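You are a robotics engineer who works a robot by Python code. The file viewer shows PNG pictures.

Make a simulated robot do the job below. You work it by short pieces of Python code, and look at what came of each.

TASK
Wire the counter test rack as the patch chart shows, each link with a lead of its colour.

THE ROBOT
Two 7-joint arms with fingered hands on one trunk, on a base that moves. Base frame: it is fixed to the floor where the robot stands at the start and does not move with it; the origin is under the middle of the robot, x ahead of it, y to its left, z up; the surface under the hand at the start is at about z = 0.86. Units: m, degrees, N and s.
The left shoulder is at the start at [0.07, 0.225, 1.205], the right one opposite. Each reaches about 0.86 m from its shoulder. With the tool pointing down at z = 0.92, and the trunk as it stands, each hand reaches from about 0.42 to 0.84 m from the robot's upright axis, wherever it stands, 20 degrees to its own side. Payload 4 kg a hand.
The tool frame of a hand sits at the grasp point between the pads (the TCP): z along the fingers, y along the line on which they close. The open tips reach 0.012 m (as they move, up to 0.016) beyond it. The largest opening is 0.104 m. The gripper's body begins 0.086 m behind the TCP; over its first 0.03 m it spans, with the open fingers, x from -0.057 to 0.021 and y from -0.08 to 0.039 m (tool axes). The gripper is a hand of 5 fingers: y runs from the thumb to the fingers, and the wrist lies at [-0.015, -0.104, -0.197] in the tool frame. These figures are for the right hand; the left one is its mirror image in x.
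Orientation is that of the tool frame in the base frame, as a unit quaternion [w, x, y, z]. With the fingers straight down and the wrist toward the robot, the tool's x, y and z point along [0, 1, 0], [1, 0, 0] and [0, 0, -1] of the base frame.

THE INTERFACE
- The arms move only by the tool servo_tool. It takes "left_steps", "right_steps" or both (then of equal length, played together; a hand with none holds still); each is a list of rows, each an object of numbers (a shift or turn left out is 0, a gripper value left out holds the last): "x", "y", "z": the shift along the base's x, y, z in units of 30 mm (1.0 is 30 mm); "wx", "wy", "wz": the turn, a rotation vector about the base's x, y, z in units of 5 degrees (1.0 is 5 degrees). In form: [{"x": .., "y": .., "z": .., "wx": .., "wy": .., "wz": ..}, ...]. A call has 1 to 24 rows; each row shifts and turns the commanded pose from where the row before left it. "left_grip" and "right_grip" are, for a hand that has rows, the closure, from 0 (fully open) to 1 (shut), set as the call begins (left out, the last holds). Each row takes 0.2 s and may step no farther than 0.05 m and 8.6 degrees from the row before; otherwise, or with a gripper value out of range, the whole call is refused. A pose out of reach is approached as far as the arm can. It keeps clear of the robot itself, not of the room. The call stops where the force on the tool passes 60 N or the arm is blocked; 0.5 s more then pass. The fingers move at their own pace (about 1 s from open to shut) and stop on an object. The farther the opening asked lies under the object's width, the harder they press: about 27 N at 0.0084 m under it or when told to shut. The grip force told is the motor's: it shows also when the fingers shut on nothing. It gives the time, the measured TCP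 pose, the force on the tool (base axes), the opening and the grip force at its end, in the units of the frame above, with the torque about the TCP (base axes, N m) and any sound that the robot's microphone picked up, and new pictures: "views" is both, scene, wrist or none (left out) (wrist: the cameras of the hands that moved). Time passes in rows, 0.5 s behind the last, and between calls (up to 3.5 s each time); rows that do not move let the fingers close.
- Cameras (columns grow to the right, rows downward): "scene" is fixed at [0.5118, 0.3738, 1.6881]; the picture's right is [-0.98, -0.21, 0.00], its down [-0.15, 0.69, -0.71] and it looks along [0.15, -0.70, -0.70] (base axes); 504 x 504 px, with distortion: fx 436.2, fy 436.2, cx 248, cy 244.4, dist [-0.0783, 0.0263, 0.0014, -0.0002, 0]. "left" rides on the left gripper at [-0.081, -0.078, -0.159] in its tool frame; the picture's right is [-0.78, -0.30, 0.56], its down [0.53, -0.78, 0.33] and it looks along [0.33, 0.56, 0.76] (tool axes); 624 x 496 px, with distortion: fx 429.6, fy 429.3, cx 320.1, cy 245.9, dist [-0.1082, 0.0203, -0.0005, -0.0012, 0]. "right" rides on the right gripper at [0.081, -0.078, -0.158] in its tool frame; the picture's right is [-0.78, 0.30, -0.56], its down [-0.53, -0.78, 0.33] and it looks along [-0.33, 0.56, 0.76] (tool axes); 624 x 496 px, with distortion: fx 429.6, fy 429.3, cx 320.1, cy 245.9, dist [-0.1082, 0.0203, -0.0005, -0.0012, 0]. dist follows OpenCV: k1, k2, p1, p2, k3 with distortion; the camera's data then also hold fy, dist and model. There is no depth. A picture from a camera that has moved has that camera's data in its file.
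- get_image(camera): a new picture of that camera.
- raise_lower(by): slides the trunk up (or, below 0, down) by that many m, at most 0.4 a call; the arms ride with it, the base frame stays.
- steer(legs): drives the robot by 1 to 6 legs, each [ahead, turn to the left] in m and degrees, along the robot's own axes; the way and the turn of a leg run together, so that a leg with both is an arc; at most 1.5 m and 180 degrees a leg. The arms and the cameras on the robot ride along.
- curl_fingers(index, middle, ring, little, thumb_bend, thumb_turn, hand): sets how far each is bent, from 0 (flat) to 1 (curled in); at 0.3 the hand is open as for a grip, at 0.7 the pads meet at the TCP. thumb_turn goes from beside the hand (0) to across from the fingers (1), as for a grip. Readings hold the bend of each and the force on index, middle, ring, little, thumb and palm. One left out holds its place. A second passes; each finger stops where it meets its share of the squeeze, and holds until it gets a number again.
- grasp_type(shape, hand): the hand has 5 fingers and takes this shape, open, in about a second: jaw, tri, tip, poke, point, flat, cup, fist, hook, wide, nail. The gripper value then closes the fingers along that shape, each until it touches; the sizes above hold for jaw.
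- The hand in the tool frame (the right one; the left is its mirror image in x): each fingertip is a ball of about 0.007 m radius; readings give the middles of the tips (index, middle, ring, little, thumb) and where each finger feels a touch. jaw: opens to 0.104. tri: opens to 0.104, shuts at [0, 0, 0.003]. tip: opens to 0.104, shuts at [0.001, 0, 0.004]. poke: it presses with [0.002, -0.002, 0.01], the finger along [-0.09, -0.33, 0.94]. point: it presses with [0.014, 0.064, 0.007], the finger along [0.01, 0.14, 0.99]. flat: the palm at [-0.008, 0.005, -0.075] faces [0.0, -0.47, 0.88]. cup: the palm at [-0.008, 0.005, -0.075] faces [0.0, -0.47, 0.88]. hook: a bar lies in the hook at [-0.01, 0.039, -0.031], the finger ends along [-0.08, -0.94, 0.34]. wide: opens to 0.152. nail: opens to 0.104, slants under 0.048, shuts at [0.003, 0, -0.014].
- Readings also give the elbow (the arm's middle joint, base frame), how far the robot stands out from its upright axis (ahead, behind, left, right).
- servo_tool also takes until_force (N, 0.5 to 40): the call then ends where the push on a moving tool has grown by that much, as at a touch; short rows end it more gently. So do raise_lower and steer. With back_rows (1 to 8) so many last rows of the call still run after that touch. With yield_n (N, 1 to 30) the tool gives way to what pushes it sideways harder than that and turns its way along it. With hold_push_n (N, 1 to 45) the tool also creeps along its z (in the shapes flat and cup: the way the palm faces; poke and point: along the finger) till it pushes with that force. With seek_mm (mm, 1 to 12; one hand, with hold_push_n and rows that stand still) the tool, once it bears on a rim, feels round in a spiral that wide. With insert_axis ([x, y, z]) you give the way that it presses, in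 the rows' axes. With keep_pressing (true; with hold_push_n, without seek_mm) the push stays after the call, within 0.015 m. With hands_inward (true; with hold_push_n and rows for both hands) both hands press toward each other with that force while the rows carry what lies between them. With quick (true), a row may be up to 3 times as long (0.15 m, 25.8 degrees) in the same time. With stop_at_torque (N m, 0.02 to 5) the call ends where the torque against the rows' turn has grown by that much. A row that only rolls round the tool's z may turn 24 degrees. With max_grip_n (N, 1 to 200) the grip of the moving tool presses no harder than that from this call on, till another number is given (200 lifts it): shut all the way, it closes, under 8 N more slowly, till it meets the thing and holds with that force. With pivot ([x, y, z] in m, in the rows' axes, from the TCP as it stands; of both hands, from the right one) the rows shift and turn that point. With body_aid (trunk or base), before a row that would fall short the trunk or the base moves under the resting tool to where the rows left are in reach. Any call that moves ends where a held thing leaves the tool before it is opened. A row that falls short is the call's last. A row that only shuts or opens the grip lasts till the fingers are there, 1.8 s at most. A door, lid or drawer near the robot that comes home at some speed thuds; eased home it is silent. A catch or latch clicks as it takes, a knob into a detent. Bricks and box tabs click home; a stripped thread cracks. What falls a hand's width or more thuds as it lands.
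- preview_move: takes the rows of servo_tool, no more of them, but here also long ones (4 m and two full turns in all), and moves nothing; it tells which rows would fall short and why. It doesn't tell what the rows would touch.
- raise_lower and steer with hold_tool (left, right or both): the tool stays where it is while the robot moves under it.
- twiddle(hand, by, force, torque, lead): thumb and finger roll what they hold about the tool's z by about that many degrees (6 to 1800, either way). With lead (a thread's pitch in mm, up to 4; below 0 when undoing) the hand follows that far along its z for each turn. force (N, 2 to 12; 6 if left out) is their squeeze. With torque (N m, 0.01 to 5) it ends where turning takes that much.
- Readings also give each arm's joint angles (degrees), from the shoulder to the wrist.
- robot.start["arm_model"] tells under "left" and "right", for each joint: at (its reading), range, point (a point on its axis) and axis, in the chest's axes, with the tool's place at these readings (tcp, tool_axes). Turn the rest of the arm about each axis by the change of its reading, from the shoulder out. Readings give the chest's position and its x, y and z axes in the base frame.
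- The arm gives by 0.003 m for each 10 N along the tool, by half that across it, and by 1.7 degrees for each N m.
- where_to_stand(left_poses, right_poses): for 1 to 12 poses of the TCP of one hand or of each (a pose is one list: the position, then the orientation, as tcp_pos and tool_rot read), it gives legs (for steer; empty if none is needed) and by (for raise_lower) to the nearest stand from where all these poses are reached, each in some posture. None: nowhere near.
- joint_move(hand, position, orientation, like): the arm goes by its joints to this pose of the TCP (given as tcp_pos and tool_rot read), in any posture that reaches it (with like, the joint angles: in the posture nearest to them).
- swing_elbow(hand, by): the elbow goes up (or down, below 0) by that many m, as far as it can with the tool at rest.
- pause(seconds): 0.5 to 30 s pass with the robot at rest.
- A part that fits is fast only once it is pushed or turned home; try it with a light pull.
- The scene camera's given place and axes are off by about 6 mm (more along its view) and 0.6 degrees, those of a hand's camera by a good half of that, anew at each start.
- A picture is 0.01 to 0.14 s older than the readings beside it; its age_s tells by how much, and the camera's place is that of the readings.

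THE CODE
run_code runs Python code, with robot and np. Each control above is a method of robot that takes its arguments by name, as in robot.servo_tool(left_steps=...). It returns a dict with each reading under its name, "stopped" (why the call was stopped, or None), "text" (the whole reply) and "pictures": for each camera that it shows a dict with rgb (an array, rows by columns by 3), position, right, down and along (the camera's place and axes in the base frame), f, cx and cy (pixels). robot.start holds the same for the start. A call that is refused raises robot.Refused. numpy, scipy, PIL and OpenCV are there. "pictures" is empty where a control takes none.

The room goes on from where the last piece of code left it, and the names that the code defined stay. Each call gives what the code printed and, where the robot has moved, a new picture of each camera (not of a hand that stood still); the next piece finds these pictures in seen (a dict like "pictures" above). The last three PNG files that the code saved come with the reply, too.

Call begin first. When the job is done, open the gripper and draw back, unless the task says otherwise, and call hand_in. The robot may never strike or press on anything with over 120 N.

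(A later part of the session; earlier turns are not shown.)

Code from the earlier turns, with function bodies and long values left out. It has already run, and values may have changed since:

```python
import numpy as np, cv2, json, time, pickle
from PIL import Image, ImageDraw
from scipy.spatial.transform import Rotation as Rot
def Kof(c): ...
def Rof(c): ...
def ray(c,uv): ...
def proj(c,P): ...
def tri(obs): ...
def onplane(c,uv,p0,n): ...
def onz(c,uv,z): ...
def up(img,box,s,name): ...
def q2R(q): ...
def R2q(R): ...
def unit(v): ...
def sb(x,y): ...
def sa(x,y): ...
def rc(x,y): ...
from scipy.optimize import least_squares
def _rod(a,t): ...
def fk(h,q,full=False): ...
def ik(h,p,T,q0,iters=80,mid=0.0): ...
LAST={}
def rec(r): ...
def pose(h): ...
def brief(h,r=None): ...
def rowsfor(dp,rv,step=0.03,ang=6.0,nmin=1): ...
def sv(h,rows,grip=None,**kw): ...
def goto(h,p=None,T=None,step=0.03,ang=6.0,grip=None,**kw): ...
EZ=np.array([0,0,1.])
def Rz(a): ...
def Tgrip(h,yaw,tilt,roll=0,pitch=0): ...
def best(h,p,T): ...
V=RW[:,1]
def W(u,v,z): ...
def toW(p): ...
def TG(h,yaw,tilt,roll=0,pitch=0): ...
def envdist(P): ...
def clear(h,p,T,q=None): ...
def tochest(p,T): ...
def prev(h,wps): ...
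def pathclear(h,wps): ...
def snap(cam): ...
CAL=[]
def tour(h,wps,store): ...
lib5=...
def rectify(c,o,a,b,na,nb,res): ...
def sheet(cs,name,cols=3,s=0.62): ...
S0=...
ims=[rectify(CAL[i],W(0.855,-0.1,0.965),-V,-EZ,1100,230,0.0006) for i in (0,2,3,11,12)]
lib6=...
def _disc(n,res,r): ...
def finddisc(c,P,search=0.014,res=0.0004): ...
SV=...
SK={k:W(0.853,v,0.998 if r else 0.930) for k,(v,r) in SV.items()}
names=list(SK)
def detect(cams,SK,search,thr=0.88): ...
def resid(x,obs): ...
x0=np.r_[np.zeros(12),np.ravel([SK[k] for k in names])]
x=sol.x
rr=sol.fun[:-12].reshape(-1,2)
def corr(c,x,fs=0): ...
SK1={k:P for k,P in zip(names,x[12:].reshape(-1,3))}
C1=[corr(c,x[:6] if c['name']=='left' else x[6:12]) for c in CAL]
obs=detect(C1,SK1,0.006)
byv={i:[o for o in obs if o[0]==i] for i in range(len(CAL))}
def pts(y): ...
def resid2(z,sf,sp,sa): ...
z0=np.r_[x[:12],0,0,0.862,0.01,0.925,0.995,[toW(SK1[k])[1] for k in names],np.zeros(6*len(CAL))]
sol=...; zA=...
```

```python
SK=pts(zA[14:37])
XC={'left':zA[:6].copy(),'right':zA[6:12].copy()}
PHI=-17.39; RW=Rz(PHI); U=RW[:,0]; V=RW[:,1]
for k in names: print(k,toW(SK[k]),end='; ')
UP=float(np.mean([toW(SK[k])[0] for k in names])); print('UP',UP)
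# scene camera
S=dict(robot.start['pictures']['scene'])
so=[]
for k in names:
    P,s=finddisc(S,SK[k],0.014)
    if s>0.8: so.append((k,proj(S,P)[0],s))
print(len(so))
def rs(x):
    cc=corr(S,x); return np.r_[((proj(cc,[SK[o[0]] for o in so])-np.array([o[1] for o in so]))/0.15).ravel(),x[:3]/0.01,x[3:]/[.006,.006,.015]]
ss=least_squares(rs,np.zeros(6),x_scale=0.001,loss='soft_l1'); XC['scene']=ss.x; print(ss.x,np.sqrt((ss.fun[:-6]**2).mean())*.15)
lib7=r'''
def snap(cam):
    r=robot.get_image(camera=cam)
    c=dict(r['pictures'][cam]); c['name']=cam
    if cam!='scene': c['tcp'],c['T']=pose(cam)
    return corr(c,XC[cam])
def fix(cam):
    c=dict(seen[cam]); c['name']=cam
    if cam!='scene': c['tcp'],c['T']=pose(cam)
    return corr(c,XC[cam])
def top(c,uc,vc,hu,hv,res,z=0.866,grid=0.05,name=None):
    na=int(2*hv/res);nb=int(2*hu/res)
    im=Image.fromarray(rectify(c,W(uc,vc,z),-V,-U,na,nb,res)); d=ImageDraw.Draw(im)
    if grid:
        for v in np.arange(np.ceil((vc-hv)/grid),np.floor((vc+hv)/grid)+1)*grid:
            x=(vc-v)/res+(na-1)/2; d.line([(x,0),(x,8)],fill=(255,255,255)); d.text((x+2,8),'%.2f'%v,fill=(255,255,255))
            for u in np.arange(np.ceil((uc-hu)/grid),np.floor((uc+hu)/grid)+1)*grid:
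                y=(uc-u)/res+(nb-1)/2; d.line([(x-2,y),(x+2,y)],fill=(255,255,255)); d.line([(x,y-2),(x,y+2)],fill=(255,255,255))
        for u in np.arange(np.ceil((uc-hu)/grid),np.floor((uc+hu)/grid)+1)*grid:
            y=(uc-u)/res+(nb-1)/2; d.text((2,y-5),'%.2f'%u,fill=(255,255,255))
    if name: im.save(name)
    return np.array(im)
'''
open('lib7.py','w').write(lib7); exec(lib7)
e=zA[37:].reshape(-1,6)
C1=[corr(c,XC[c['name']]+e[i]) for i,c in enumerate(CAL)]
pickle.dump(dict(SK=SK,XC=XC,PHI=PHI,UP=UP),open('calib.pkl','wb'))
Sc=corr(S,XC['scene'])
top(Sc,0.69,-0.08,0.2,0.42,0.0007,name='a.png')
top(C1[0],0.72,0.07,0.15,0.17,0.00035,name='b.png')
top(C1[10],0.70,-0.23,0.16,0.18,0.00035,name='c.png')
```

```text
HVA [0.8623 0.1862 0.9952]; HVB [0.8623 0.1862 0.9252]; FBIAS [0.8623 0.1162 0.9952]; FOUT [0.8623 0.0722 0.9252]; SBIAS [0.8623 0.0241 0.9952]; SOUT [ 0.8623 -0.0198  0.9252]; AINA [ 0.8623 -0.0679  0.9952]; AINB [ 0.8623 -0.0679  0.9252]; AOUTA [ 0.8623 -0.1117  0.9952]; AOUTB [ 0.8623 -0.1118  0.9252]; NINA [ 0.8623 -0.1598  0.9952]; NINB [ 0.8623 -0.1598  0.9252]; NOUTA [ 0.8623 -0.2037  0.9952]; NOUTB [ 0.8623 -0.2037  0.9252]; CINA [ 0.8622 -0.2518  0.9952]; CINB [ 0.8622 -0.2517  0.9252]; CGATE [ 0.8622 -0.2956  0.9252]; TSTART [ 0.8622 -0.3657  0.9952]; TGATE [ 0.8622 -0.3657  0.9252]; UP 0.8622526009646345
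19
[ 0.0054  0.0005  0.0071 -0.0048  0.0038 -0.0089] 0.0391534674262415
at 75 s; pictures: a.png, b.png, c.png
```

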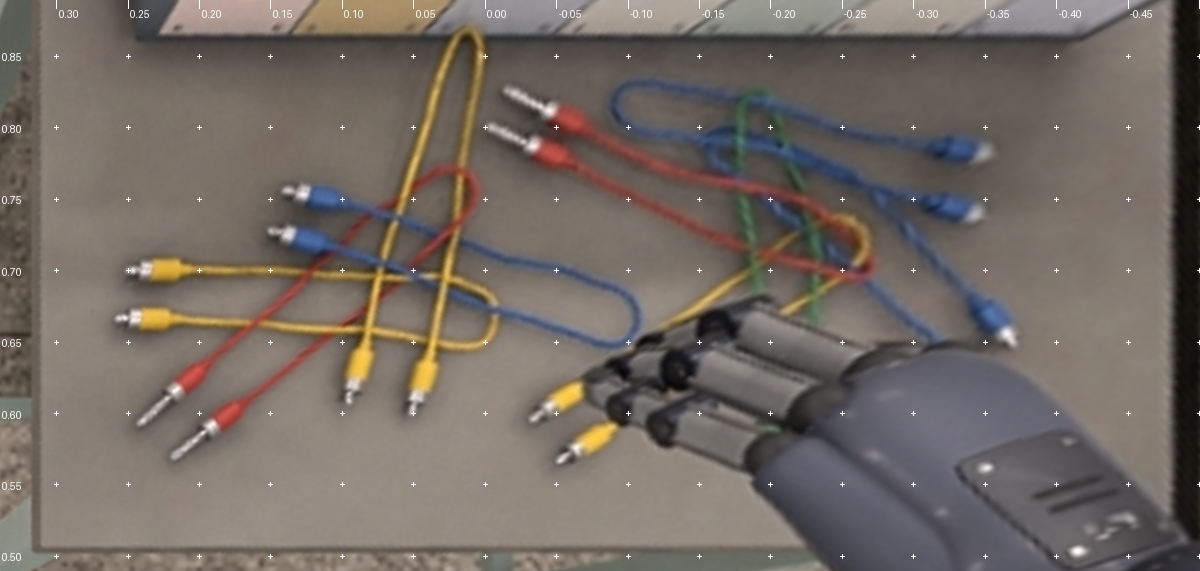

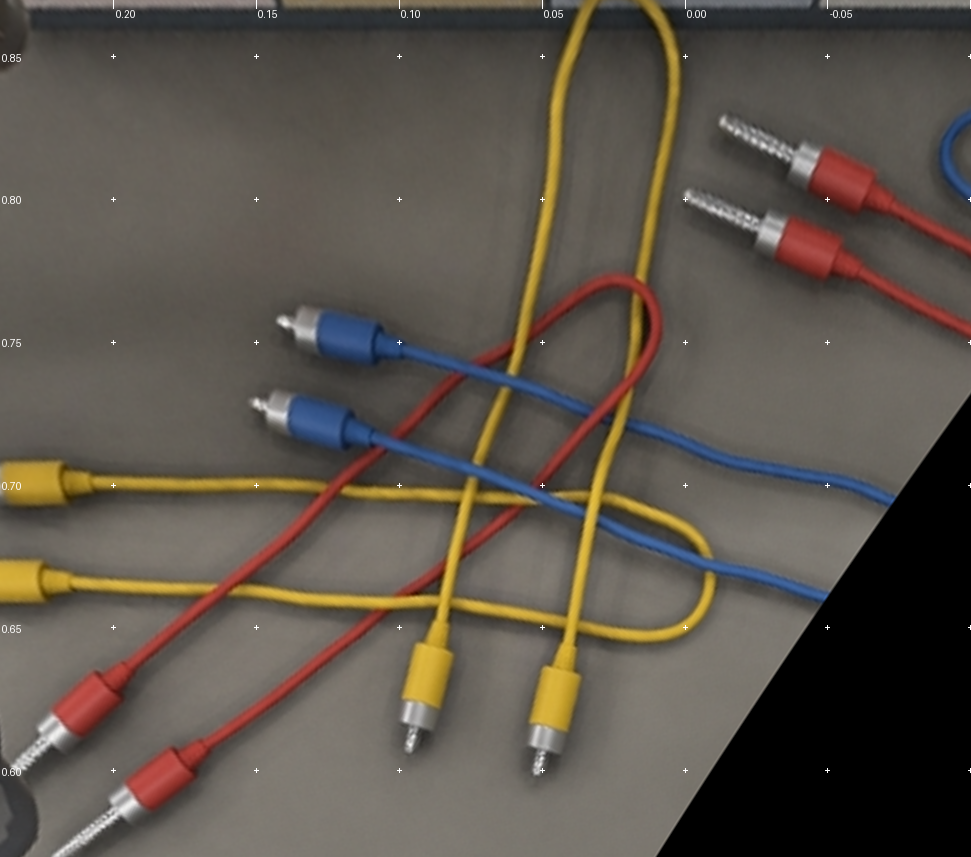

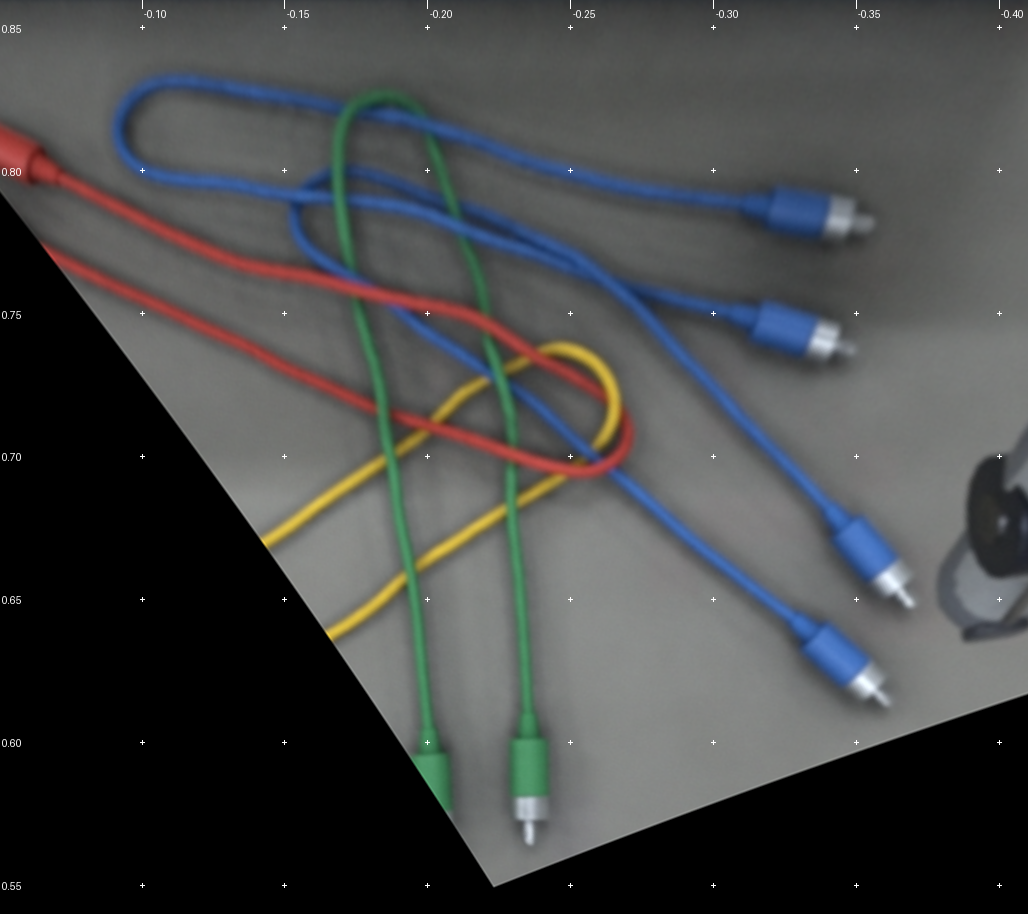

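```python
lib8=r'''
CAMP={'left':np.array([-0.0815,-0.0775,-0.1587]),'right':np.array([0.0813,-0.079,-0.1591])}
CAMR={'left':np.array([[-0.7771,0.5321,0.3363],[-0.2937,-0.779,0.5539],[0.5567,0.3317,0.7616]]),'right':np.array([[-0.7754,-0.5353,-0.335],[0.2958,-0.7765,0.5563],[-0.558,0.3323,0.7604]])}
def camat(h,p,T):
    Rm=T@CAMR[h]; return dict(position=p+T@CAMP[h],right=Rm[:,0],down=Rm[:,1],along=Rm[:,2],f=429.6,fy=429.3,cx=320.1,cy=245.9,dist=np.array([-0.1082,0.0203,-0.0005,-0.0012,0]))
def lookpose(h,T,target,dist,uv=None):
    """TCP position so that, with tool axes T, target shows at pixel uv at that distance"""
    if uv is None: uv=(440,200) if h=='left' else (190,200)
    o,d=ray(camat(h,np.zeros(3),T),uv); return np.array(target)-d*dist-o
def safe_goto(h,p,T=None,minc=0.02,**kw):
    if T is None: T=pose(h)[1]
    t=prev(h,[(p,T)]); c=pathclear(h,[(p,T)])
    if not t.startswith('every row') or c[1:].min()<minc or c[0]<-0.002: raise RuntimeError(t[:600]+str(c))
    return goto(h,p,T,**kw)
'''
open('lib8.py','w').write(lib8); exec(lib8)
UP=0.8623; ZT=0.86
safe_goto('right',W(0.66,-0.20,1.08),TG('right',20,30)); sv('right',[{}],0.86)
Tl=TG('left',-135,30)
pl=lookpose('left',Tl,W(0.64,-0.20,1.11),0.33); print(toW(pl),toW(camat('left',pl,Tl)['position']))
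for yaw,tilt,roll in [(-135,30,0),(-135,30,-30),(-120,45,0),(-135,50,-20),(-150,45,-30),(-100,60,0)]:
    Tl=TG('left',yaw,tilt,roll);pl=lookpose('left',Tl,W(0.64,-0.20,1.11),0.33); print(yaw,tilt,roll,toW(pl),toW(camat('left',pl,Tl)['position']),prev('left',[(pl,Tl)])[:40])
```

```text
[ 0.6517 -0.0499  1.1828] [0.6031 0.0111 1.3609]
-135 30 0 [ 0.6517 -0.0499  1.1828] [0.6031 0.0111 1.3609] every row is in reach
left fingertips at
-135 30 -30 [ 0.6352 -0.0335  1.1241] [0.5309 0.0832 1.2396] every row is in reach
left fingertips at
-120 45 0 [ 0.6199 -0.0391  1.1507] [0.5801 0.047  1.3205] every row is in reach
left fingertips at
-135 50 -20 [ 0.6615 -0.0343  1.104 ] [0.6191 0.1059 1.232 ] every row is in reach
left fingertips at
-150 45 -30 [ 0.6994 -0.0443  1.0963] [0.6707 0.1147 1.2046] every row is in reach
left fingertips at
-100 60 0 [ 0.5671 -0.0496  1.1158] [0.5076 0.059  1.2658] every row is in reach
left fingertips at
at 80 s; pictures: scene, right
```

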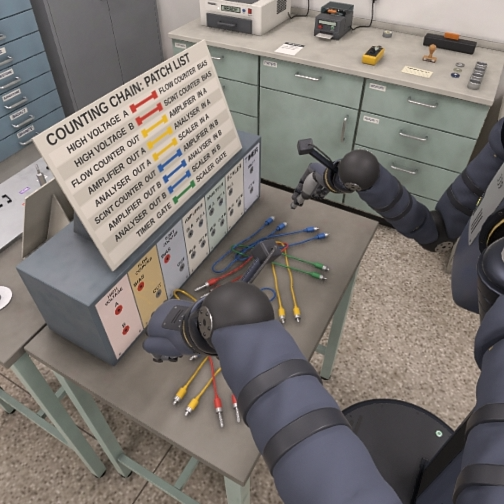

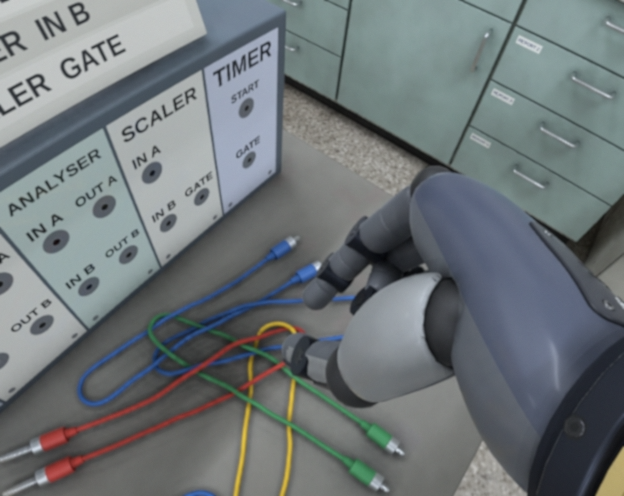

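```python
sv('left',[{}],0.8)
Tl=TG('left',-140,55,-35);pl=lookpose('left',Tl,W(0.63,-0.20,1.11),0.36); print(toW(pl),toW(camat('left',pl,Tl)['position']))
safe_goto('left',pl,Tl); brief('left'); print(toW(LAST['left_elbow']))
c=snap('left')
pr,Tr=pose('right')
Image.fromarray(rectify(c,pr+Tr@np.array([0,0,-0.06]),-U,-EZ,900,800,0.0003)).save('a.png')
print(LAST['right_fingertips'])
```

```text
[ 0.6758 -0.0147  1.0722] [0.6406 0.1568 1.157 ]
left t 85.6 p [0.6402, -0.2173, 1.072] F [-0.4, 0.5, -0.9] gap 0.0199 gf 0.1 ff [0.0, 0.0, 0.0, 0.1, 0.0, 0.1] q [39.1, 37.3, -52.4, 76.0, 144.4, -63.5, -55.7]  
[0.4358 0.3308 1.1521]
[[0.0008, 0.0144, 0.0036], [-0.0089, -0.0037, -0.0472], [-0.0249, -0.0068, -0.0547], [-0.0365, -0.0079, -0.0623], [0.0003, -0.0148, 0.0028]]
at 86 s; pictures: scene, left, a.png
```

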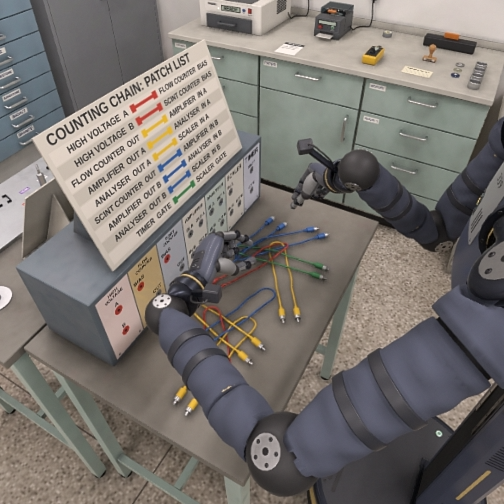

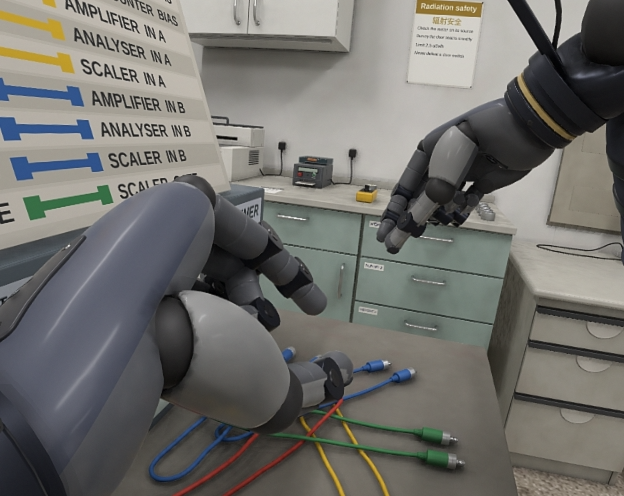

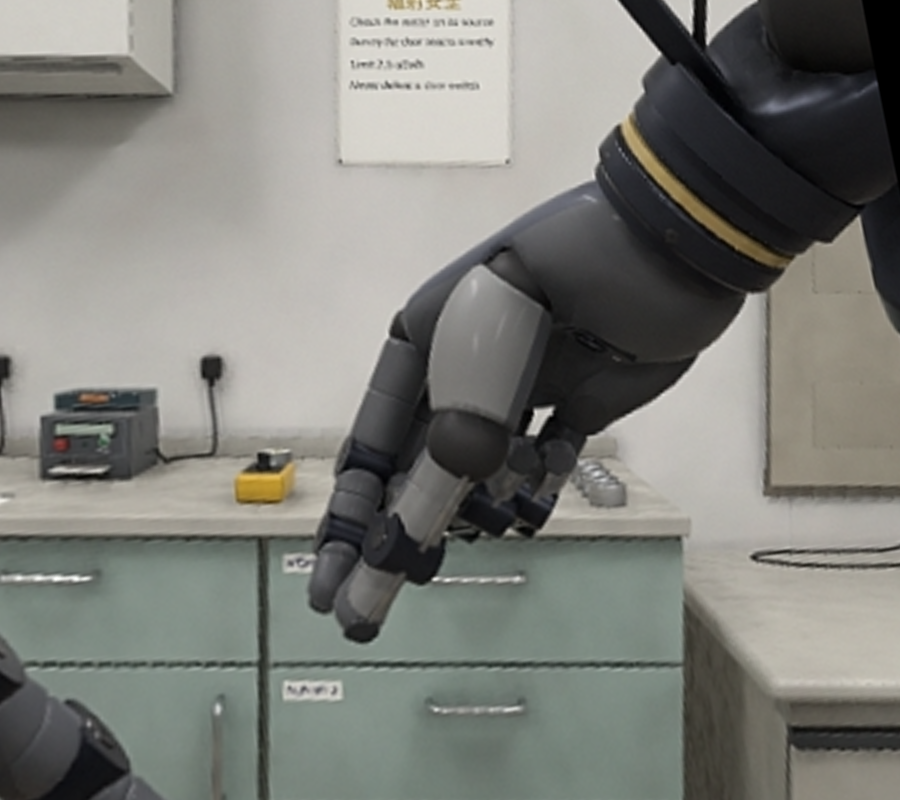

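```python
for uv in [(345,203),(435,237),(460,255),(452,262),(262,183)]:
    print(uv,toW(onz(Sc,uv,0)))
lib9=r'''
def chestof(st):
    ub,vb,hd,cz=st; return W(ub,vb,cz),Rz(PHI+hd)
def ikW(h,st,p,T,q0=None,iters=30):
    o,C=chestof(st); pc=C.T@(p-o); Tc=C.T@T
    out=[]
    for s in ([q0] if q0 is not None else [np.array([45,35,-45,90,20,-80,110.]),np.array([50,50,-40,80,90,-60,0.])]):
        q,e,m=ik(h,pc,Tc,s,iters=iters,mid=0.05)
        if e<1.5e-3: out.append((m,q))
    return max(out,key=lambda a:a[0]) if out else (-1,np.zeros(7))
def curstand():
    c=toW(LAST['chest position']); a=LAST['chest axes'][0]; return (c[0],c[1],np.degrees(np.arctan2(a[1],a[0]))-PHI,c[2])
'''
open('lib9.py','w').write(lib9); exec(lib9)
print(curstand())
def show(h,st,items):
    s=''
    for nm,p,T in items:
        m,q=ikW(h,st,p,T); s+=' %s:%d'%(nm,m)
    print(h,st,s)
items=[('B2a',W(0.786,-0.33,0.87),TG('left',-97,38)),('B3b',W(0.63,-0.343,0.87),TG('left',-140,38)),('G',W(0.59,-0.235,0.87),TG('left',-178,38))]
for k in ('AOUTB','CINB','TGATE'):
    for roll in (10,35): items.append((k+str(roll),SK[k]-U*0.02,TG('left',0,38,roll)))
for st_ in [(0.19,-0.085,0,1.354),(0.19,-0.085,-25,1.354),(0.2,-0.3,0,1.354),(0.2,-0.3,-15,1.354),(0.2,-0.42,0,1.354),(0.2,-0.42,0,1.28),(0.2,-0.3,-15,1.28)]: show('left',st_,items)
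items=[('G',W(0.59,-0.235,0.87),TG('right',182,38)),('G30',W(0.59,-0.235,0.87),TG('right',182,30)),('R2',W(0.807,-0.055,0.87),TG('right',62,38)),('B1',W(0.752,0.118,0.87),TG('right',75,38)),('Y1',W(0.70,0.23,0.87),TG('right',90,38)),('Y2',W(0.63,0.09,0.87),TG('right',170,38)),('R1',W(0.625,0.21,0.87),TG('right',135,38))]
for k in ('HVB','SOUT','TGATE'):
    for roll in (10,35): items.append((k+str(roll),SK[k]-U*0.02,TG('right',0,38,roll)))
for st_ in [(0.19,-0.085,0,1.354),(0.19,-0.085,25,1.354),(0.2,-0.3,0,1.354),(0.2,0.15,0,1.354),(0.2,0.15,15,1.354),(0.2,0.28,0,1.354)]: show('right',st_,items)
```

```text
(345, 203) [ 0.8767 -1.596   0.    ]
(435, 237) [ 0.3171 -1.5564  0.    ]
(460, 255) [ 0.163  -1.4772  0.    ]
(452, 262) [ 0.1927 -1.4008  0.    ]
(262, 183) [ 1.4209 -1.531   0.    ]
(np.float64(0.18748944565223746), np.float64(-0.08505173583776346), np.float64(0.5733094337360463), np.float64(1.3545))
left (0.19, -0.085, 0, 1.354)  B2a:-1 B3b:11 G:11 AOUTB10:5 AOUTB35:14 CINB10:-1 CINB35:-1 TGATE10:-1 TGATE35:-1
left (0.19, -0.085, -25, 1.354)  B2a:41 B3b:46 G:51 AOUTB10:20 AOUTB35:23 CINB10:9 CINB35:14 TGATE10:-1 TGATE35:-1
left (0.2, -0.3, 0, 1.354)  B2a:43 B3b:48 G:38 AOUTB10:28 AOUTB35:32 CINB10:18 CINB35:22 TGATE10:-1 TGATE35:10
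left (0.2, -0.3, -15, 1.354)  B2a:61 B3b:55 G:47 AOUTB10:27 AOUTB35:28 CINB10:23 CINB35:25 TGATE10:16 TGATE35:19
left (0.2, -0.42, 0, 1.354)  B2a:52 B3b:56 G:30 AOUTB10:38 AOUTB35:38 CINB10:27 CINB35:32 TGATE10:19 TGATE35:22
left (0.2, -0.42, 0, 1.28)  B2a:60 B3b:52 G:27 AOUTB10:26 AOUTB35:36 CINB10:19 CINB35:27 TGATE10:16 TGATE35:24
left (0.2, -0.3, -15, 1.28)  B2a:49 B3b:42 G:44 AOUTB10:15 AOUTB35:24 CINB10:13 CINB35:19 TGATE10:12 TGATE35:19
right (0.19, -0.085, 0, 1.354)  G:29 G30:37 R2:32 B1:14 Y1:-1 Y2:-1 R1:5 HVB10:-1 HVB35:-1 SOUT10:-1 SOUT35:10 TGATE10:37 TGATE35:37
right (0.19, -0.085, 25, 1.354)  G:44 G30:49 R2:44 B1:41 Y1:30 Y2:48 R1:41 HVB10:-1 HVB35:2 SOUT10:19 SOUT35:21 TGATE10:33 TGATE35:24
right (0.2, -0.3, 0, 1.354)  G:27 G30:32 R2:-1 B1:-1 Y1:-1 Y2:-1 R1:-1 HVB10:-1 HVB35:-1 SOUT10:-1 SOUT35:-1 TGATE10:20 TGATE35:24
right (0.2, 0.15, 0, 1.354)  G:13 G30:19 R2:61 B1:49 Y1:41 Y2:41 R1:48 HVB10:4 HVB35:14 SOUT10:27 SOUT35:32 TGATE10:56 TGATE35:54
right (0.2, 0.15, 15, 1.354)  G:18 G30:28 R2:52 B1:46 Y1:47 Y2:49 R1:52 HVB10:19 HVB35:21 SOUT10:26 SOUT35:28 TGATE10:39 TGATE35:52
right (0.2, 0.28, 0, 1.354)  G:-1 G30:-1 R2:70 B1:55 Y1:51 Y2:31 R1:58 HVB10:24 HVB35:27 SOUT10:37 SOUT35:37 TGATE10:36 TGATE35:-1
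at 86 s; pictures: none, as the robot has not moved
```

```python
lib10=r'''
def parkpose(h,z=1.13):
    o,C=chestof(curstand()); s=1 if h=='left' else -1
    p=o+C@np.array([0.43,s*0.24,0]); p[2]=z
    return p,C@Tgrip(h,-s*80,15)
def wrap(a): return (a+180)%360-180
def drive(ub,vb,hd):
    u0,v0,h0,_=curstand(); d=np.hypot(ub-u0,vb-v0)
    if d<0.015: legs=[[0,float(wrap(hd-h0))]]
    else:
        a=np.degrees(np.arctan2(vb-v0,ub-u0))
        if abs(wrap(a-h0))+abs(wrap(hd-a))>abs(wrap(a+180-h0))+abs(wrap(hd-a-180))+1: a=wrap(a+180); d=-d
        legs=[[0,float(wrap(a-h0))],[float(d),0],[0,float(wrap(hd-a))]]
    r=rec(robot.steer(legs=legs)); print('drive',np.round(legs,3).tolist(),r['stopped'],np.round(curstand(),3))
def sockerr(c,keys=None,search=0.006):
    out={}
    for k in keys or names:
        uv=proj(c,SK[k])[0]
        if not(8<uv[0]<c['rgb'].shape[1]-8 and 8<uv[1]<488) or (SK[k]-c['position'])@c['along']<0.05: continue
        P,s=finddisc(c,SK[k],search)
        if s>0.9: out[k]=toW(P-SK[k])[1:]*1000
    return out
'''
open('lib10.py','w').write(lib10); exec(lib10)
safe_goto('left',*parkpose('left')); safe_goto('right',*parkpose('right')); brief('left');brief('right')
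drive(0.2,-0.28,-15)
print(sockerr(snap('left'))); print(sockerr(snap('right')))
```

```text
left t 91.9 p [0.6339, -0.031, 1.1316] F [-0.3, -0.3, 0.6] gap 0.0199 gf 0.1 ff [0.0, 0.0, 0.0, 0.1, 0.0, 0.1] q [61.1, 79.7, -68.2, 140.4, 49.3, -65.7, 81.9]  
right t 91.9 p [0.4949, -0.4944, 1.1286] F [0.7, 0.1, 0.3] gap 0.0127 gf 0.0 ff [0.0, 0.1, 0.0, 0.1, 0.0, 0.1] q [10.6, 33.9, 1.7, 140.2, 36.9, -102.6, 43.6]  
drive [[0.0, -87.38], [0.195, 0.0], [0.0, 71.812]] None [  0.199  -0.281 -14.682   1.354]
{'NINA': array([-0.1481,  0.987 ]), 'NINB': array([-0.2565,  1.196 ]), 'NOUTA': array([-0.151 ,  1.1625]), 'NOUTB': array([-0.1799,  1.3305]), 'CINA': array([-0.1261,  1.2342]), 'CINB': array([-0.1556,  1.4305]), 'CGATE': array([-0.1427,  1.5375]), 'TSTART': array([0.109 , 1.4795]), 'TGATE': array([-0.0198,  1.7316])}
{}
at 100 s; pictures: scene, right, left
```

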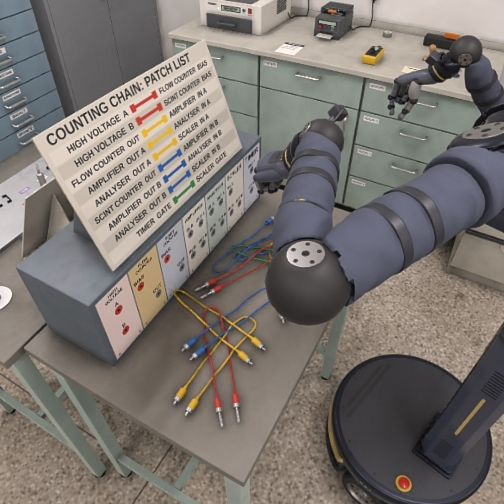

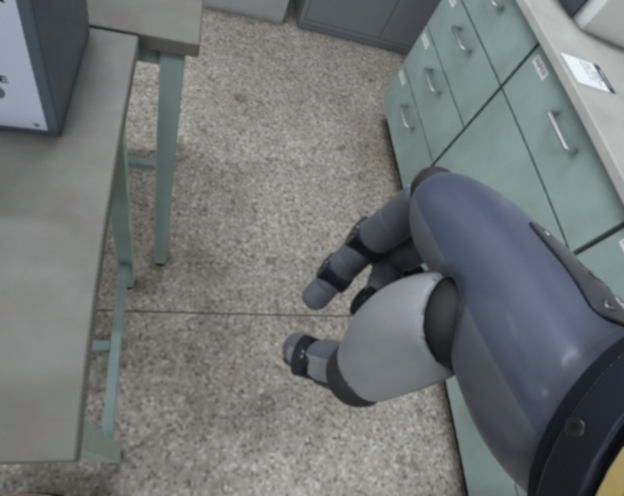

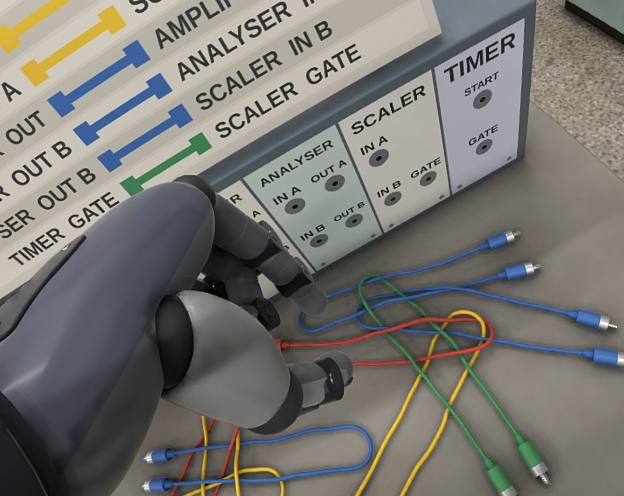

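```python
safe_goto('left',W(0.76,-0.27,0.95),TG('left',-110,30)); sv('left',[{}]); c1=snap('left')
safe_goto('left',W(0.775,-0.33,0.93),TG('left',-97,38)); sv('left',[{}]); c2=snap('left'); brief('left'); print(toW(LAST['left_elbow']))
a=top(c1,0.765,-0.325,0.045,0.05,0.00018,z=0.867,grid=0.01); b=top(c2,0.765,-0.325,0.045,0.05,0.00018,z=0.867,grid=0.01)
sheet([a,b],'a.png',2,1)
print(toW(c1['position']),toW(c2['position']))
```

```text
left t 104.3 p [0.641, -0.5457, 0.929] F [0.6, -0.5, -1.2] gap 0.0199 gf 0.1 ff [0.0, 0.1, 0.0, 0.1, 0.1, 0.0] q [36.8, 41.1, -66.0, 92.8, 26.7, -30.4, 83.7]  
[0.5382 0.0747 1.1546]
[ 0.6875 -0.239   1.1315] [ 0.7002 -0.2885  1.1073]
at 104 s; pictures: scene, left, a.png
```

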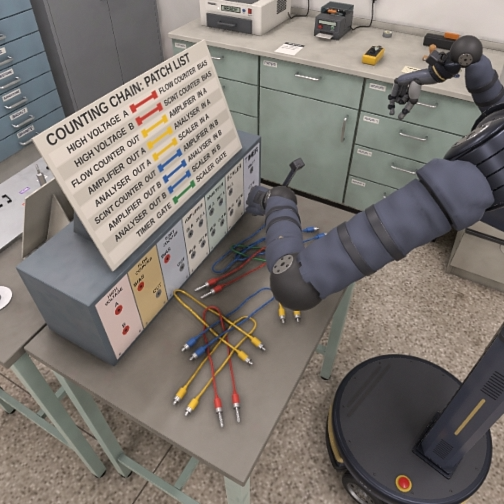

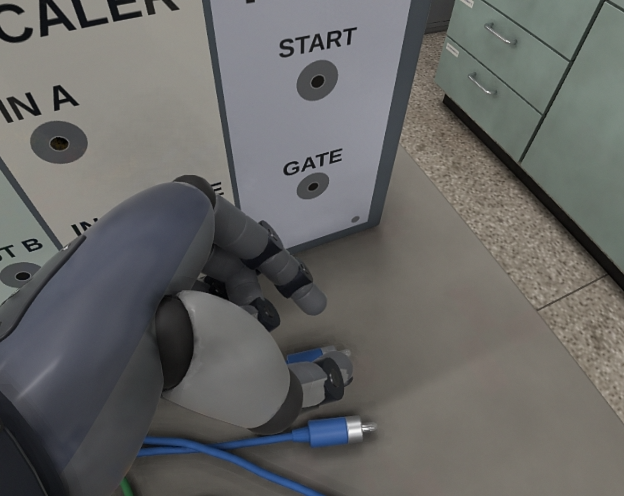

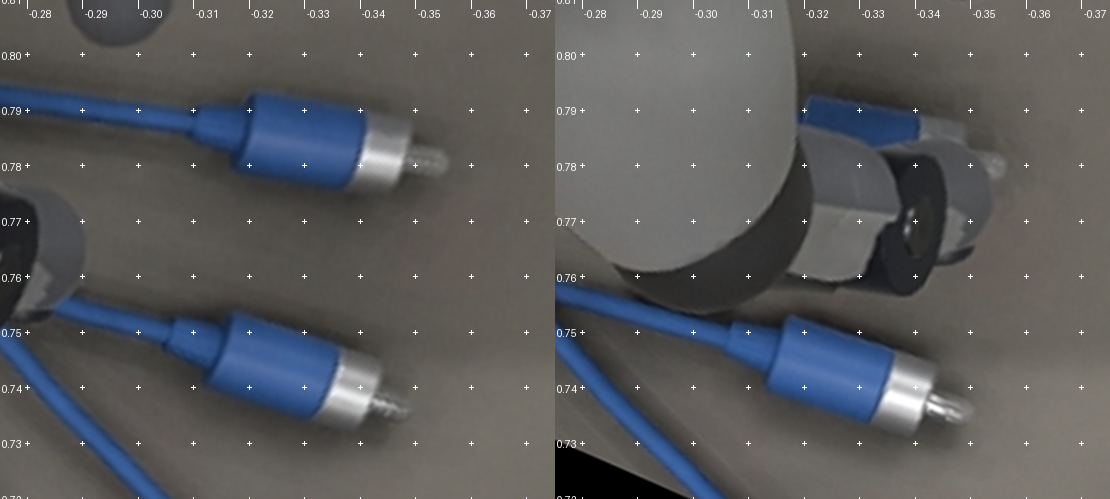

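```python
lib11=r'''
PM={'s':dict(L=0.020,rb=0.007,lc=0.008,rc=0.0062,lp=0.009,rp=0.002),'r':dict(L=0.020,rb=0.007,lc=0.008,rc=0.0062,lp=0.029,rp=0.003)}
def parts(m):
    h=m['L']/2
    return [(-h-0.013,-h-0.009,0.002,0.002,1),(-h-0.009,-h,0.003,0.004,1),(-h,h,m['rb'],m['rb'],1),(h,h+m['lc'],m['rc'],m['rc'],2),(h+m['lc'],h+m['lc']+m['lp']-m['rp'],m['rp'],m['rp'],3),(h+m['lc']+m['lp']-m['rp'],h+m['lc']+m['lp'],m['rp'],m['rp']*0.35,3)]
def tiplen(col): m=PM['r' if col=='red' else 's']; return m['L']/2+m['lc']+m['lp']
_th=np.linspace(0,2*np.pi,25)[:-1]
def fproj(c,P):
    if '_R' not in c: c['_R']=Rof(c)
    Q=(P-c['position'])@c['_R'];x=Q[:,0]/Q[:,2];y=Q[:,1]/Q[:,2];r2=x*x+y*y;k1,k2,p1,p2,_=c['dist'];f=1+k1*r2+k2*r2*r2
    return np.c_[(x*f+2*p1*x*y+p2*(r2+2*x*x))*c['f']+c['cx'],(y*f+p1*(r2+2*y*y)+2*p2*x*y)*c['fy']+c['cy']]
def hulls(c,P,d,m):
    a=unit(np.cross(d,[0.01,0.02,1]));b=np.cross(d,a);ring=np.outer(np.cos(_th),a)+np.outer(np.sin(_th),b)
    out=[];sc=(c['position']-P)@d
    for s0,s1,r0,r1,k in sorted(parts(m),key=lambda p:-abs((p[0]+p[1])/2-sc)):
        uv=fproj(c,np.vstack([P+d*s0+ring*r0,P+d*s1+ring*r1])); out.append((cv2.convexHull(uv.astype(np.float32))[:,0],k))
    return out
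def render(c,P,d,m,box,ss=4):
    x0,y0,x1,y1=box; im=np.zeros(((y1-y0)*ss,(x1-x0)*ss),np.uint8)
    for hl,k in hulls(c,P,d,m):
        cv2.fillConvexPoly(im,np.round((((hl-[x0,y0])+0.5)*ss-0.5)*16).astype(np.int32),255 if k==1 else 0,cv2.LINE_8,4)
    return cv2.resize(im,(x1-x0,y1-y0),interpolation=cv2.INTER_AREA).astype(np.float32)/255
def chroma(rgb,col):
    f=np.asarray(rgb,np.float32);R_,G_,B_=f[...,0],f[...,1],f[...,2]
    s=f.sum(2)/3+25
    return {'blue':B_-(R_*0.7+G_*0.3),'red':R_-np.maximum(G_,B_)-np.maximum(G_-B_,0),'yellow':np.minimum(R_,G_*1.2)-B_,'green':G_-(R_*0.7+B_*0.3)}[col]/s
def dirv(yaw,pitch=0): return RW@np.array([np.cos(np.radians(yaw))*np.cos(np.radians(pitch)),np.sin(np.radians(yaw))*np.cos(np.radians(pitch)),np.sin(np.radians(pitch))])
def yawpitch(d): w=toW(d); return float(np.degrees(np.arctan2(w[1],w[0]))),float(np.degrees(np.arcsin(w[2])))
def prep(c,P,col,rad=0.03):
    uv=fproj(c,np.array([P]))[0];r=int(rad*c['f']/np.linalg.norm(P-c['position'])*1.15)+2;H,Wd=c['rgb'].shape[:2]
    box=(max(0,int(uv[0])-r),max(0,int(uv[1])-r),min(Wd,int(uv[0])+r),min(H,int(uv[1])+r))
    ch=chroma(c['rgb'][box[1]:box[3],box[0]:box[2]],col); lo=np.median(ch);hi=np.percentile(ch,96)
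    return box,np.clip((ch-lo-0.2*(hi-lo))/(0.6*(hi-lo)),0,1)
from scipy.optimize import minimize
def fittable(cs,u,v,yaw,col,z=0.867,freez=False,m=None):
    m=m or PM['r' if col=='red' else 's']
    pr=[prep(c,W(u,v,z),col) for c in cs]
    def cost(x,sg):
        P=W(u+x[0]/1000,v+x[1]/1000,z+(x[3]/1000 if freez else 0));d=dirv(yaw+x[2]*3)
        return sum(float(((cv2.GaussianBlur(render(c,P,d,m,b)-o,(0,0),sg))**2).sum()) for c,(b,o) in zip(cs,pr))
    x=np.zeros(4 if freez else 3)
    for sg,s in ((2.5,3),(0.8,1)):
        r=minimize(cost,x,args=(sg,),method='Nelder-Mead',options=dict(initial_simplex=np.vstack([x,x+np.eye(len(x))*s]),xatol=0.03,fatol=0.02));x=r.x
    return W(u+x[0]/1000,v+x[1]/1000,z+(x[3]/1000 if freez else 0)),dirv(yaw+x[2]*3)
def overlay(c,P,d,col,rad=0.045,size=480,marks=(),draw=True):
    m=PM['r' if col=='red' else 's']
    uv=fproj(c,np.array([P+d*(0.008 if col!='red' else 0.018)]))[0];r=int(rad*c['f']/np.linalg.norm(P-c['position']));x0,y0=int(uv[0])-r,int(uv[1])-r;s=size/(2*r)
    im=Image.fromarray(np.asarray(c['rgb'],np.uint8)).crop((x0,y0,x0+2*r,y0+2*r)).resize((size,size),Image.BICUBIC);D=ImageDraw.Draw(im)
    tf=lambda q:(np.array(q)-[x0,y0]+0.5)*s-0.5
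    if draw:
        for hl,k in hulls(c,P,d,m):
            q=[tuple(p) for p in tf(hl)];D.line(q+q[:1],fill=(255,0,255) if col!='red' else (0,255,255),width=1)
    for M in marks:
        x,y=tf(fproj(c,np.array([M]))[0]);D.line([(x-6,y),(x+6,y)],fill=(0,255,0));D.line([(x,y-6),(x,y+6)],fill=(0,255,0))
    c['_crop']=(x0,y0,s)
    return np.array(im)
def uncrop(c,x,y): x0,y0,s=c['_crop']; return ((x+0.5)/s-0.5+x0,(y+0.5)/s-0.5+y0)
'''
open('lib11.py','w').write(lib11); exec(lib11)
t0=time.time()
cs=[c1,c2,C1[10],C1[17]]
P,d=fittable(cs,0.744,-0.324,-105,'blue',freez=True); print(toW(P),yawpitch(d),time.time()-t0)
ims=[overlay(c,P,d,'blue',0.03,400) for c in cs[:3]]
cs=[C1[0],C1[2],C1[5],C1[6]]
P,d=fittable(cs,0.783,-0.044,62,'red',freez=True); print(toW(P),yawpitch(d))
ims+=[overlay(c,P,d,'red',0.04,400) for c in (cs[0],cs[2],cs[3])]
sheet(ims,'a.png',3,1)
```

```text
[ 0.7433 -0.3229  0.8697] (-107.30381765729821, 0.0) 2.6397457122802734
[ 0.7822 -0.0432  0.8665] (66.33736293561905, 0.0)
at 104 s; pictures: a.png
```

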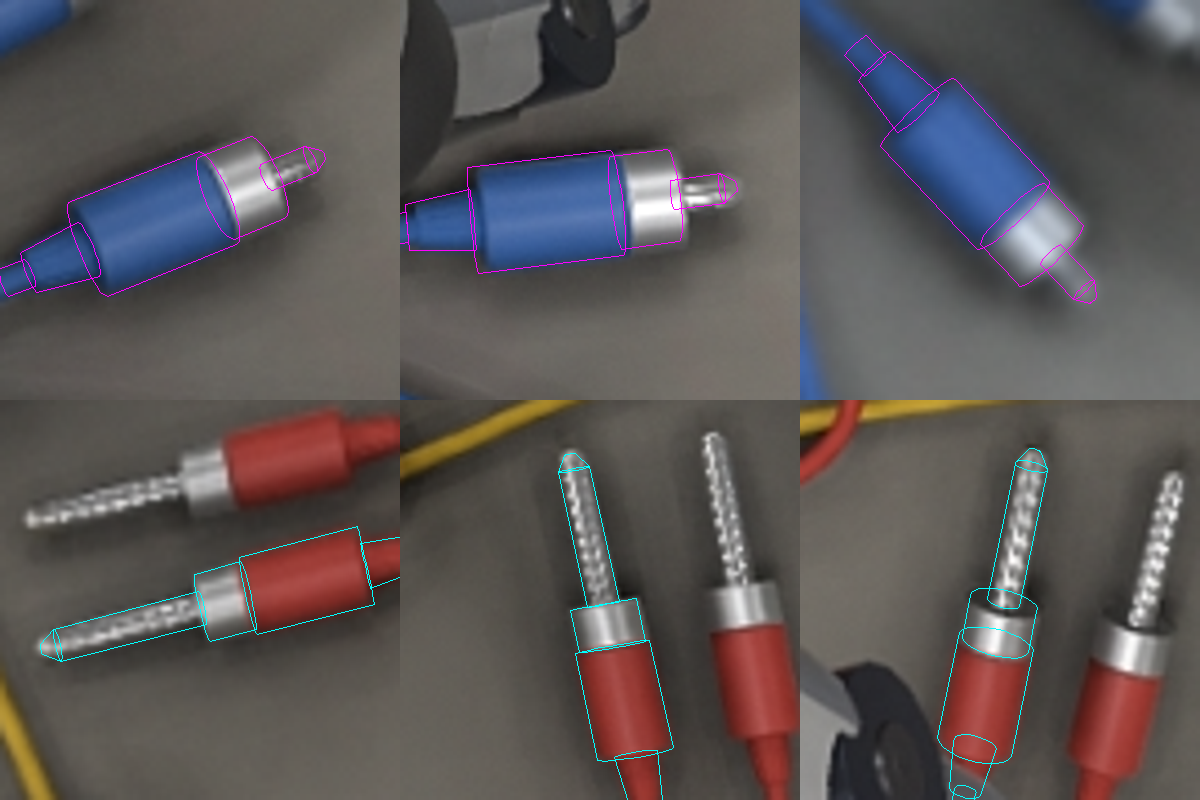

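```python
P,d=fittable([c1,C1[10],C1[17]],0.785,-0.329,-99,'blue'); yaw=yawpitch(d)[0]; print(toW(P),yaw)
h='left'; T=TG(h,yaw,38)
pg=P-T@np.array([0,0,0.0035])
sv(h,[{}],0.77); print(LAST[h+'_fingertips'],LAST[h+'_finger_gap'])
safe_goto(h,pg+EZ*0.025,T); sv(h,[{}]); c3=snap(h)
p,Tt=pose(h); tips=np.array(LAST[h+'_fingertips']); print(toW(p-pg),tips[[0,4]])
im1=overlay(c3,P,d,'blue',0.04,450,marks=[p+Tt@tips[0],p+Tt@tips[4]])
r=sv(h,rowsfor(-EZ*0.03,np.zeros(3),0.002),until_force=2.0); brief(h); print(r['text'][:300])
c4=snap(h); p,Tt=pose(h); tips=np.array(LAST[h+'_fingertips']); print(toW(p-pg),toW(p+tips[[0,4]]@Tt.T))
sheet([im1,overlay(c4,P,d,'blue',0.04,450,marks=[p+Tt@tips[0],p+Tt@tips[4]])],'a.png',2,1)
```

```text
[ 0.7847 -0.3279  0.867 ] -99.71892020011168
[[-0.0005, 0.0183, 0.0042], [0.0088, -0.0039, -0.047], [0.0252, -0.0069, -0.0549], [0.037, -0.0083, -0.0615], [-0.0004, -0.0201, 0.003]] 0.0229
[ 0.0018 -0.0001  0.026 ] [[ 0.0004  0.019   0.0046]
 [-0.0004 -0.0201  0.003 ]]
left t 109.1 p [0.6518, -0.5447, 0.8713] F [-0.1, 0.2, 0.8] gap 0.0236 gf 0.0 ff [0.1, 0.0, 0.1, 0.0, 0.9, 0.1] q [37.9, 37.5, -71.5, 80.1, 29.9, -19.5, 79.3] STOP: stopped in row 14 (left hand): the force on the tool changed by as much as was asked; the commanded pose now lies on the row's line, as far along as the tool got
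time_s: 109.1
left_tcp_pos: [0.6518, -0.5447, 0.8713]
left_tool_rot: [0.17, 0.805, 0.496, -0.278]
left_force: [-0.1, 0.2, 0.8]
left_torque: [0.01, 0.02, 0.01]
left_finger_gap: 0.0236
left_finger_force: 0.0
left_shape: tip
left_bend: [0.6, 0.93, 0.95, 0.96, 0.61, 1.0]
left_finger forces: [0.1, 0.0, 0
[-0.0002  0.0007  0.0015] [[ 0.8031 -0.3306  0.8674]
 [ 0.7648 -0.3241  0.8693]]
at 109 s; pictures: scene, left, a.png
```

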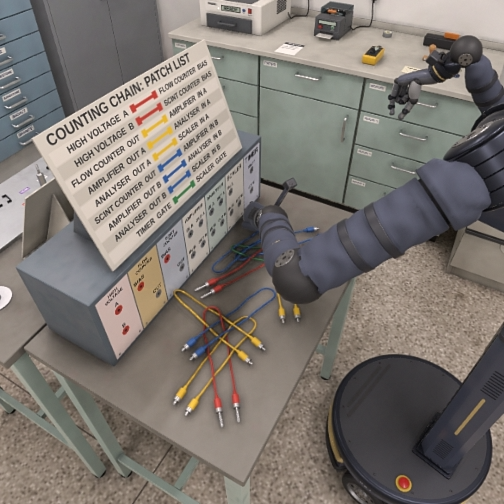

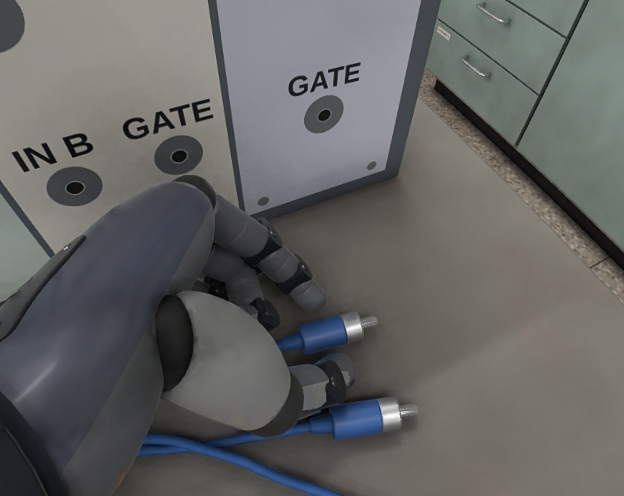

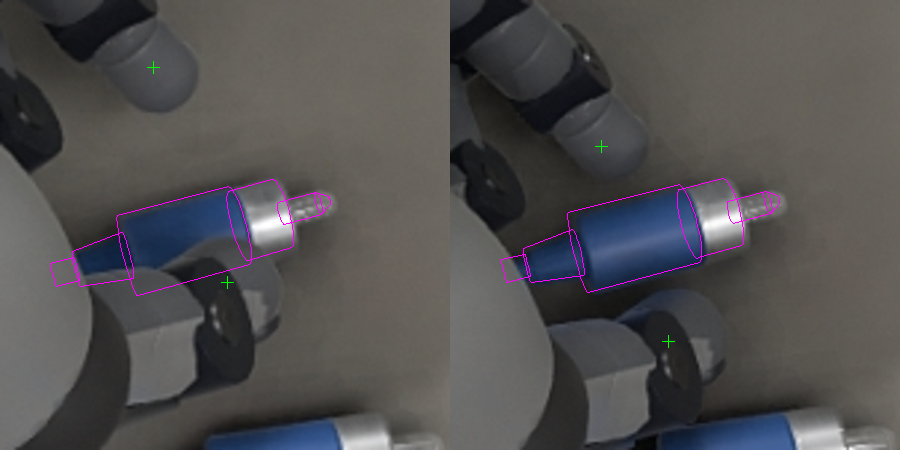

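```python
r=sv(h,[{},{}],1.0,max_grip_n=20); brief(h); print(r[h+'_fingertips'])
c5=snap(h); p5,T5=pose(h)
Ploc=T5.T@(P-p5); dloc=T5.T@d; print(Ploc,dloc)
r=sv(h,rowsfor(EZ*0.03,np.zeros(3),0.006)); brief(h); print(r[h+'_fingertips']); print([l for l in r['text'].split('\n') if 'touch' in l or 'sound' in l])
c6=snap(h); p6,T6=pose(h)
sheet([overlay(c5,P,d,'blue',0.04,450),overlay(c6,p6+T6@Ploc,T6@dloc,'blue',0.04,450)],'a.png',2,1)
```

```text
left t 110.8 p [0.652, -0.5449, 0.8718] F [0.2, 0.7, 0.3] gap 0.0099 gf 9.0 ff [7.6, 0.1, 0.0, 0.1, 8.0, 0.1] q [37.7, 37.6, -71.3, 80.3, 29.8, -19.5, 79.3]  
[[-0.0009, 0.0105, 0.0044], [0.0091, -0.0027, -0.0533], [0.0244, -0.0077, -0.0618], [0.0362, -0.0079, -0.0673], [-0.0017, -0.0129, 0.0033]]
[0.0008 0.0001 0.0055] [-0.7888 -0.008   0.6145]
left t 112.4 p [0.6518, -0.545, 0.9021] F [0.0, 0.1, 0.0] gap 0.0099 gf 8.8 ff [7.3, 0.0, 0.0, 0.1, 7.5, 0.0] q [39.2, 39.9, -70.5, 85.6, 31.2, -23.5, 79.5]  
[[-0.0009, 0.0105, 0.0044], [0.0083, -0.0022, -0.0587], [0.025, -0.0054, -0.0655], [0.0368, -0.0046, -0.0707], [-0.0017, -0.0129, 0.0033]]
['left_touch: [[0.0003, 0.0055, 0.0052], -, -, -, [-0.0006, -0.0078, 0.0037]]']
at 113 s; pictures: scene, left, a.png
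```

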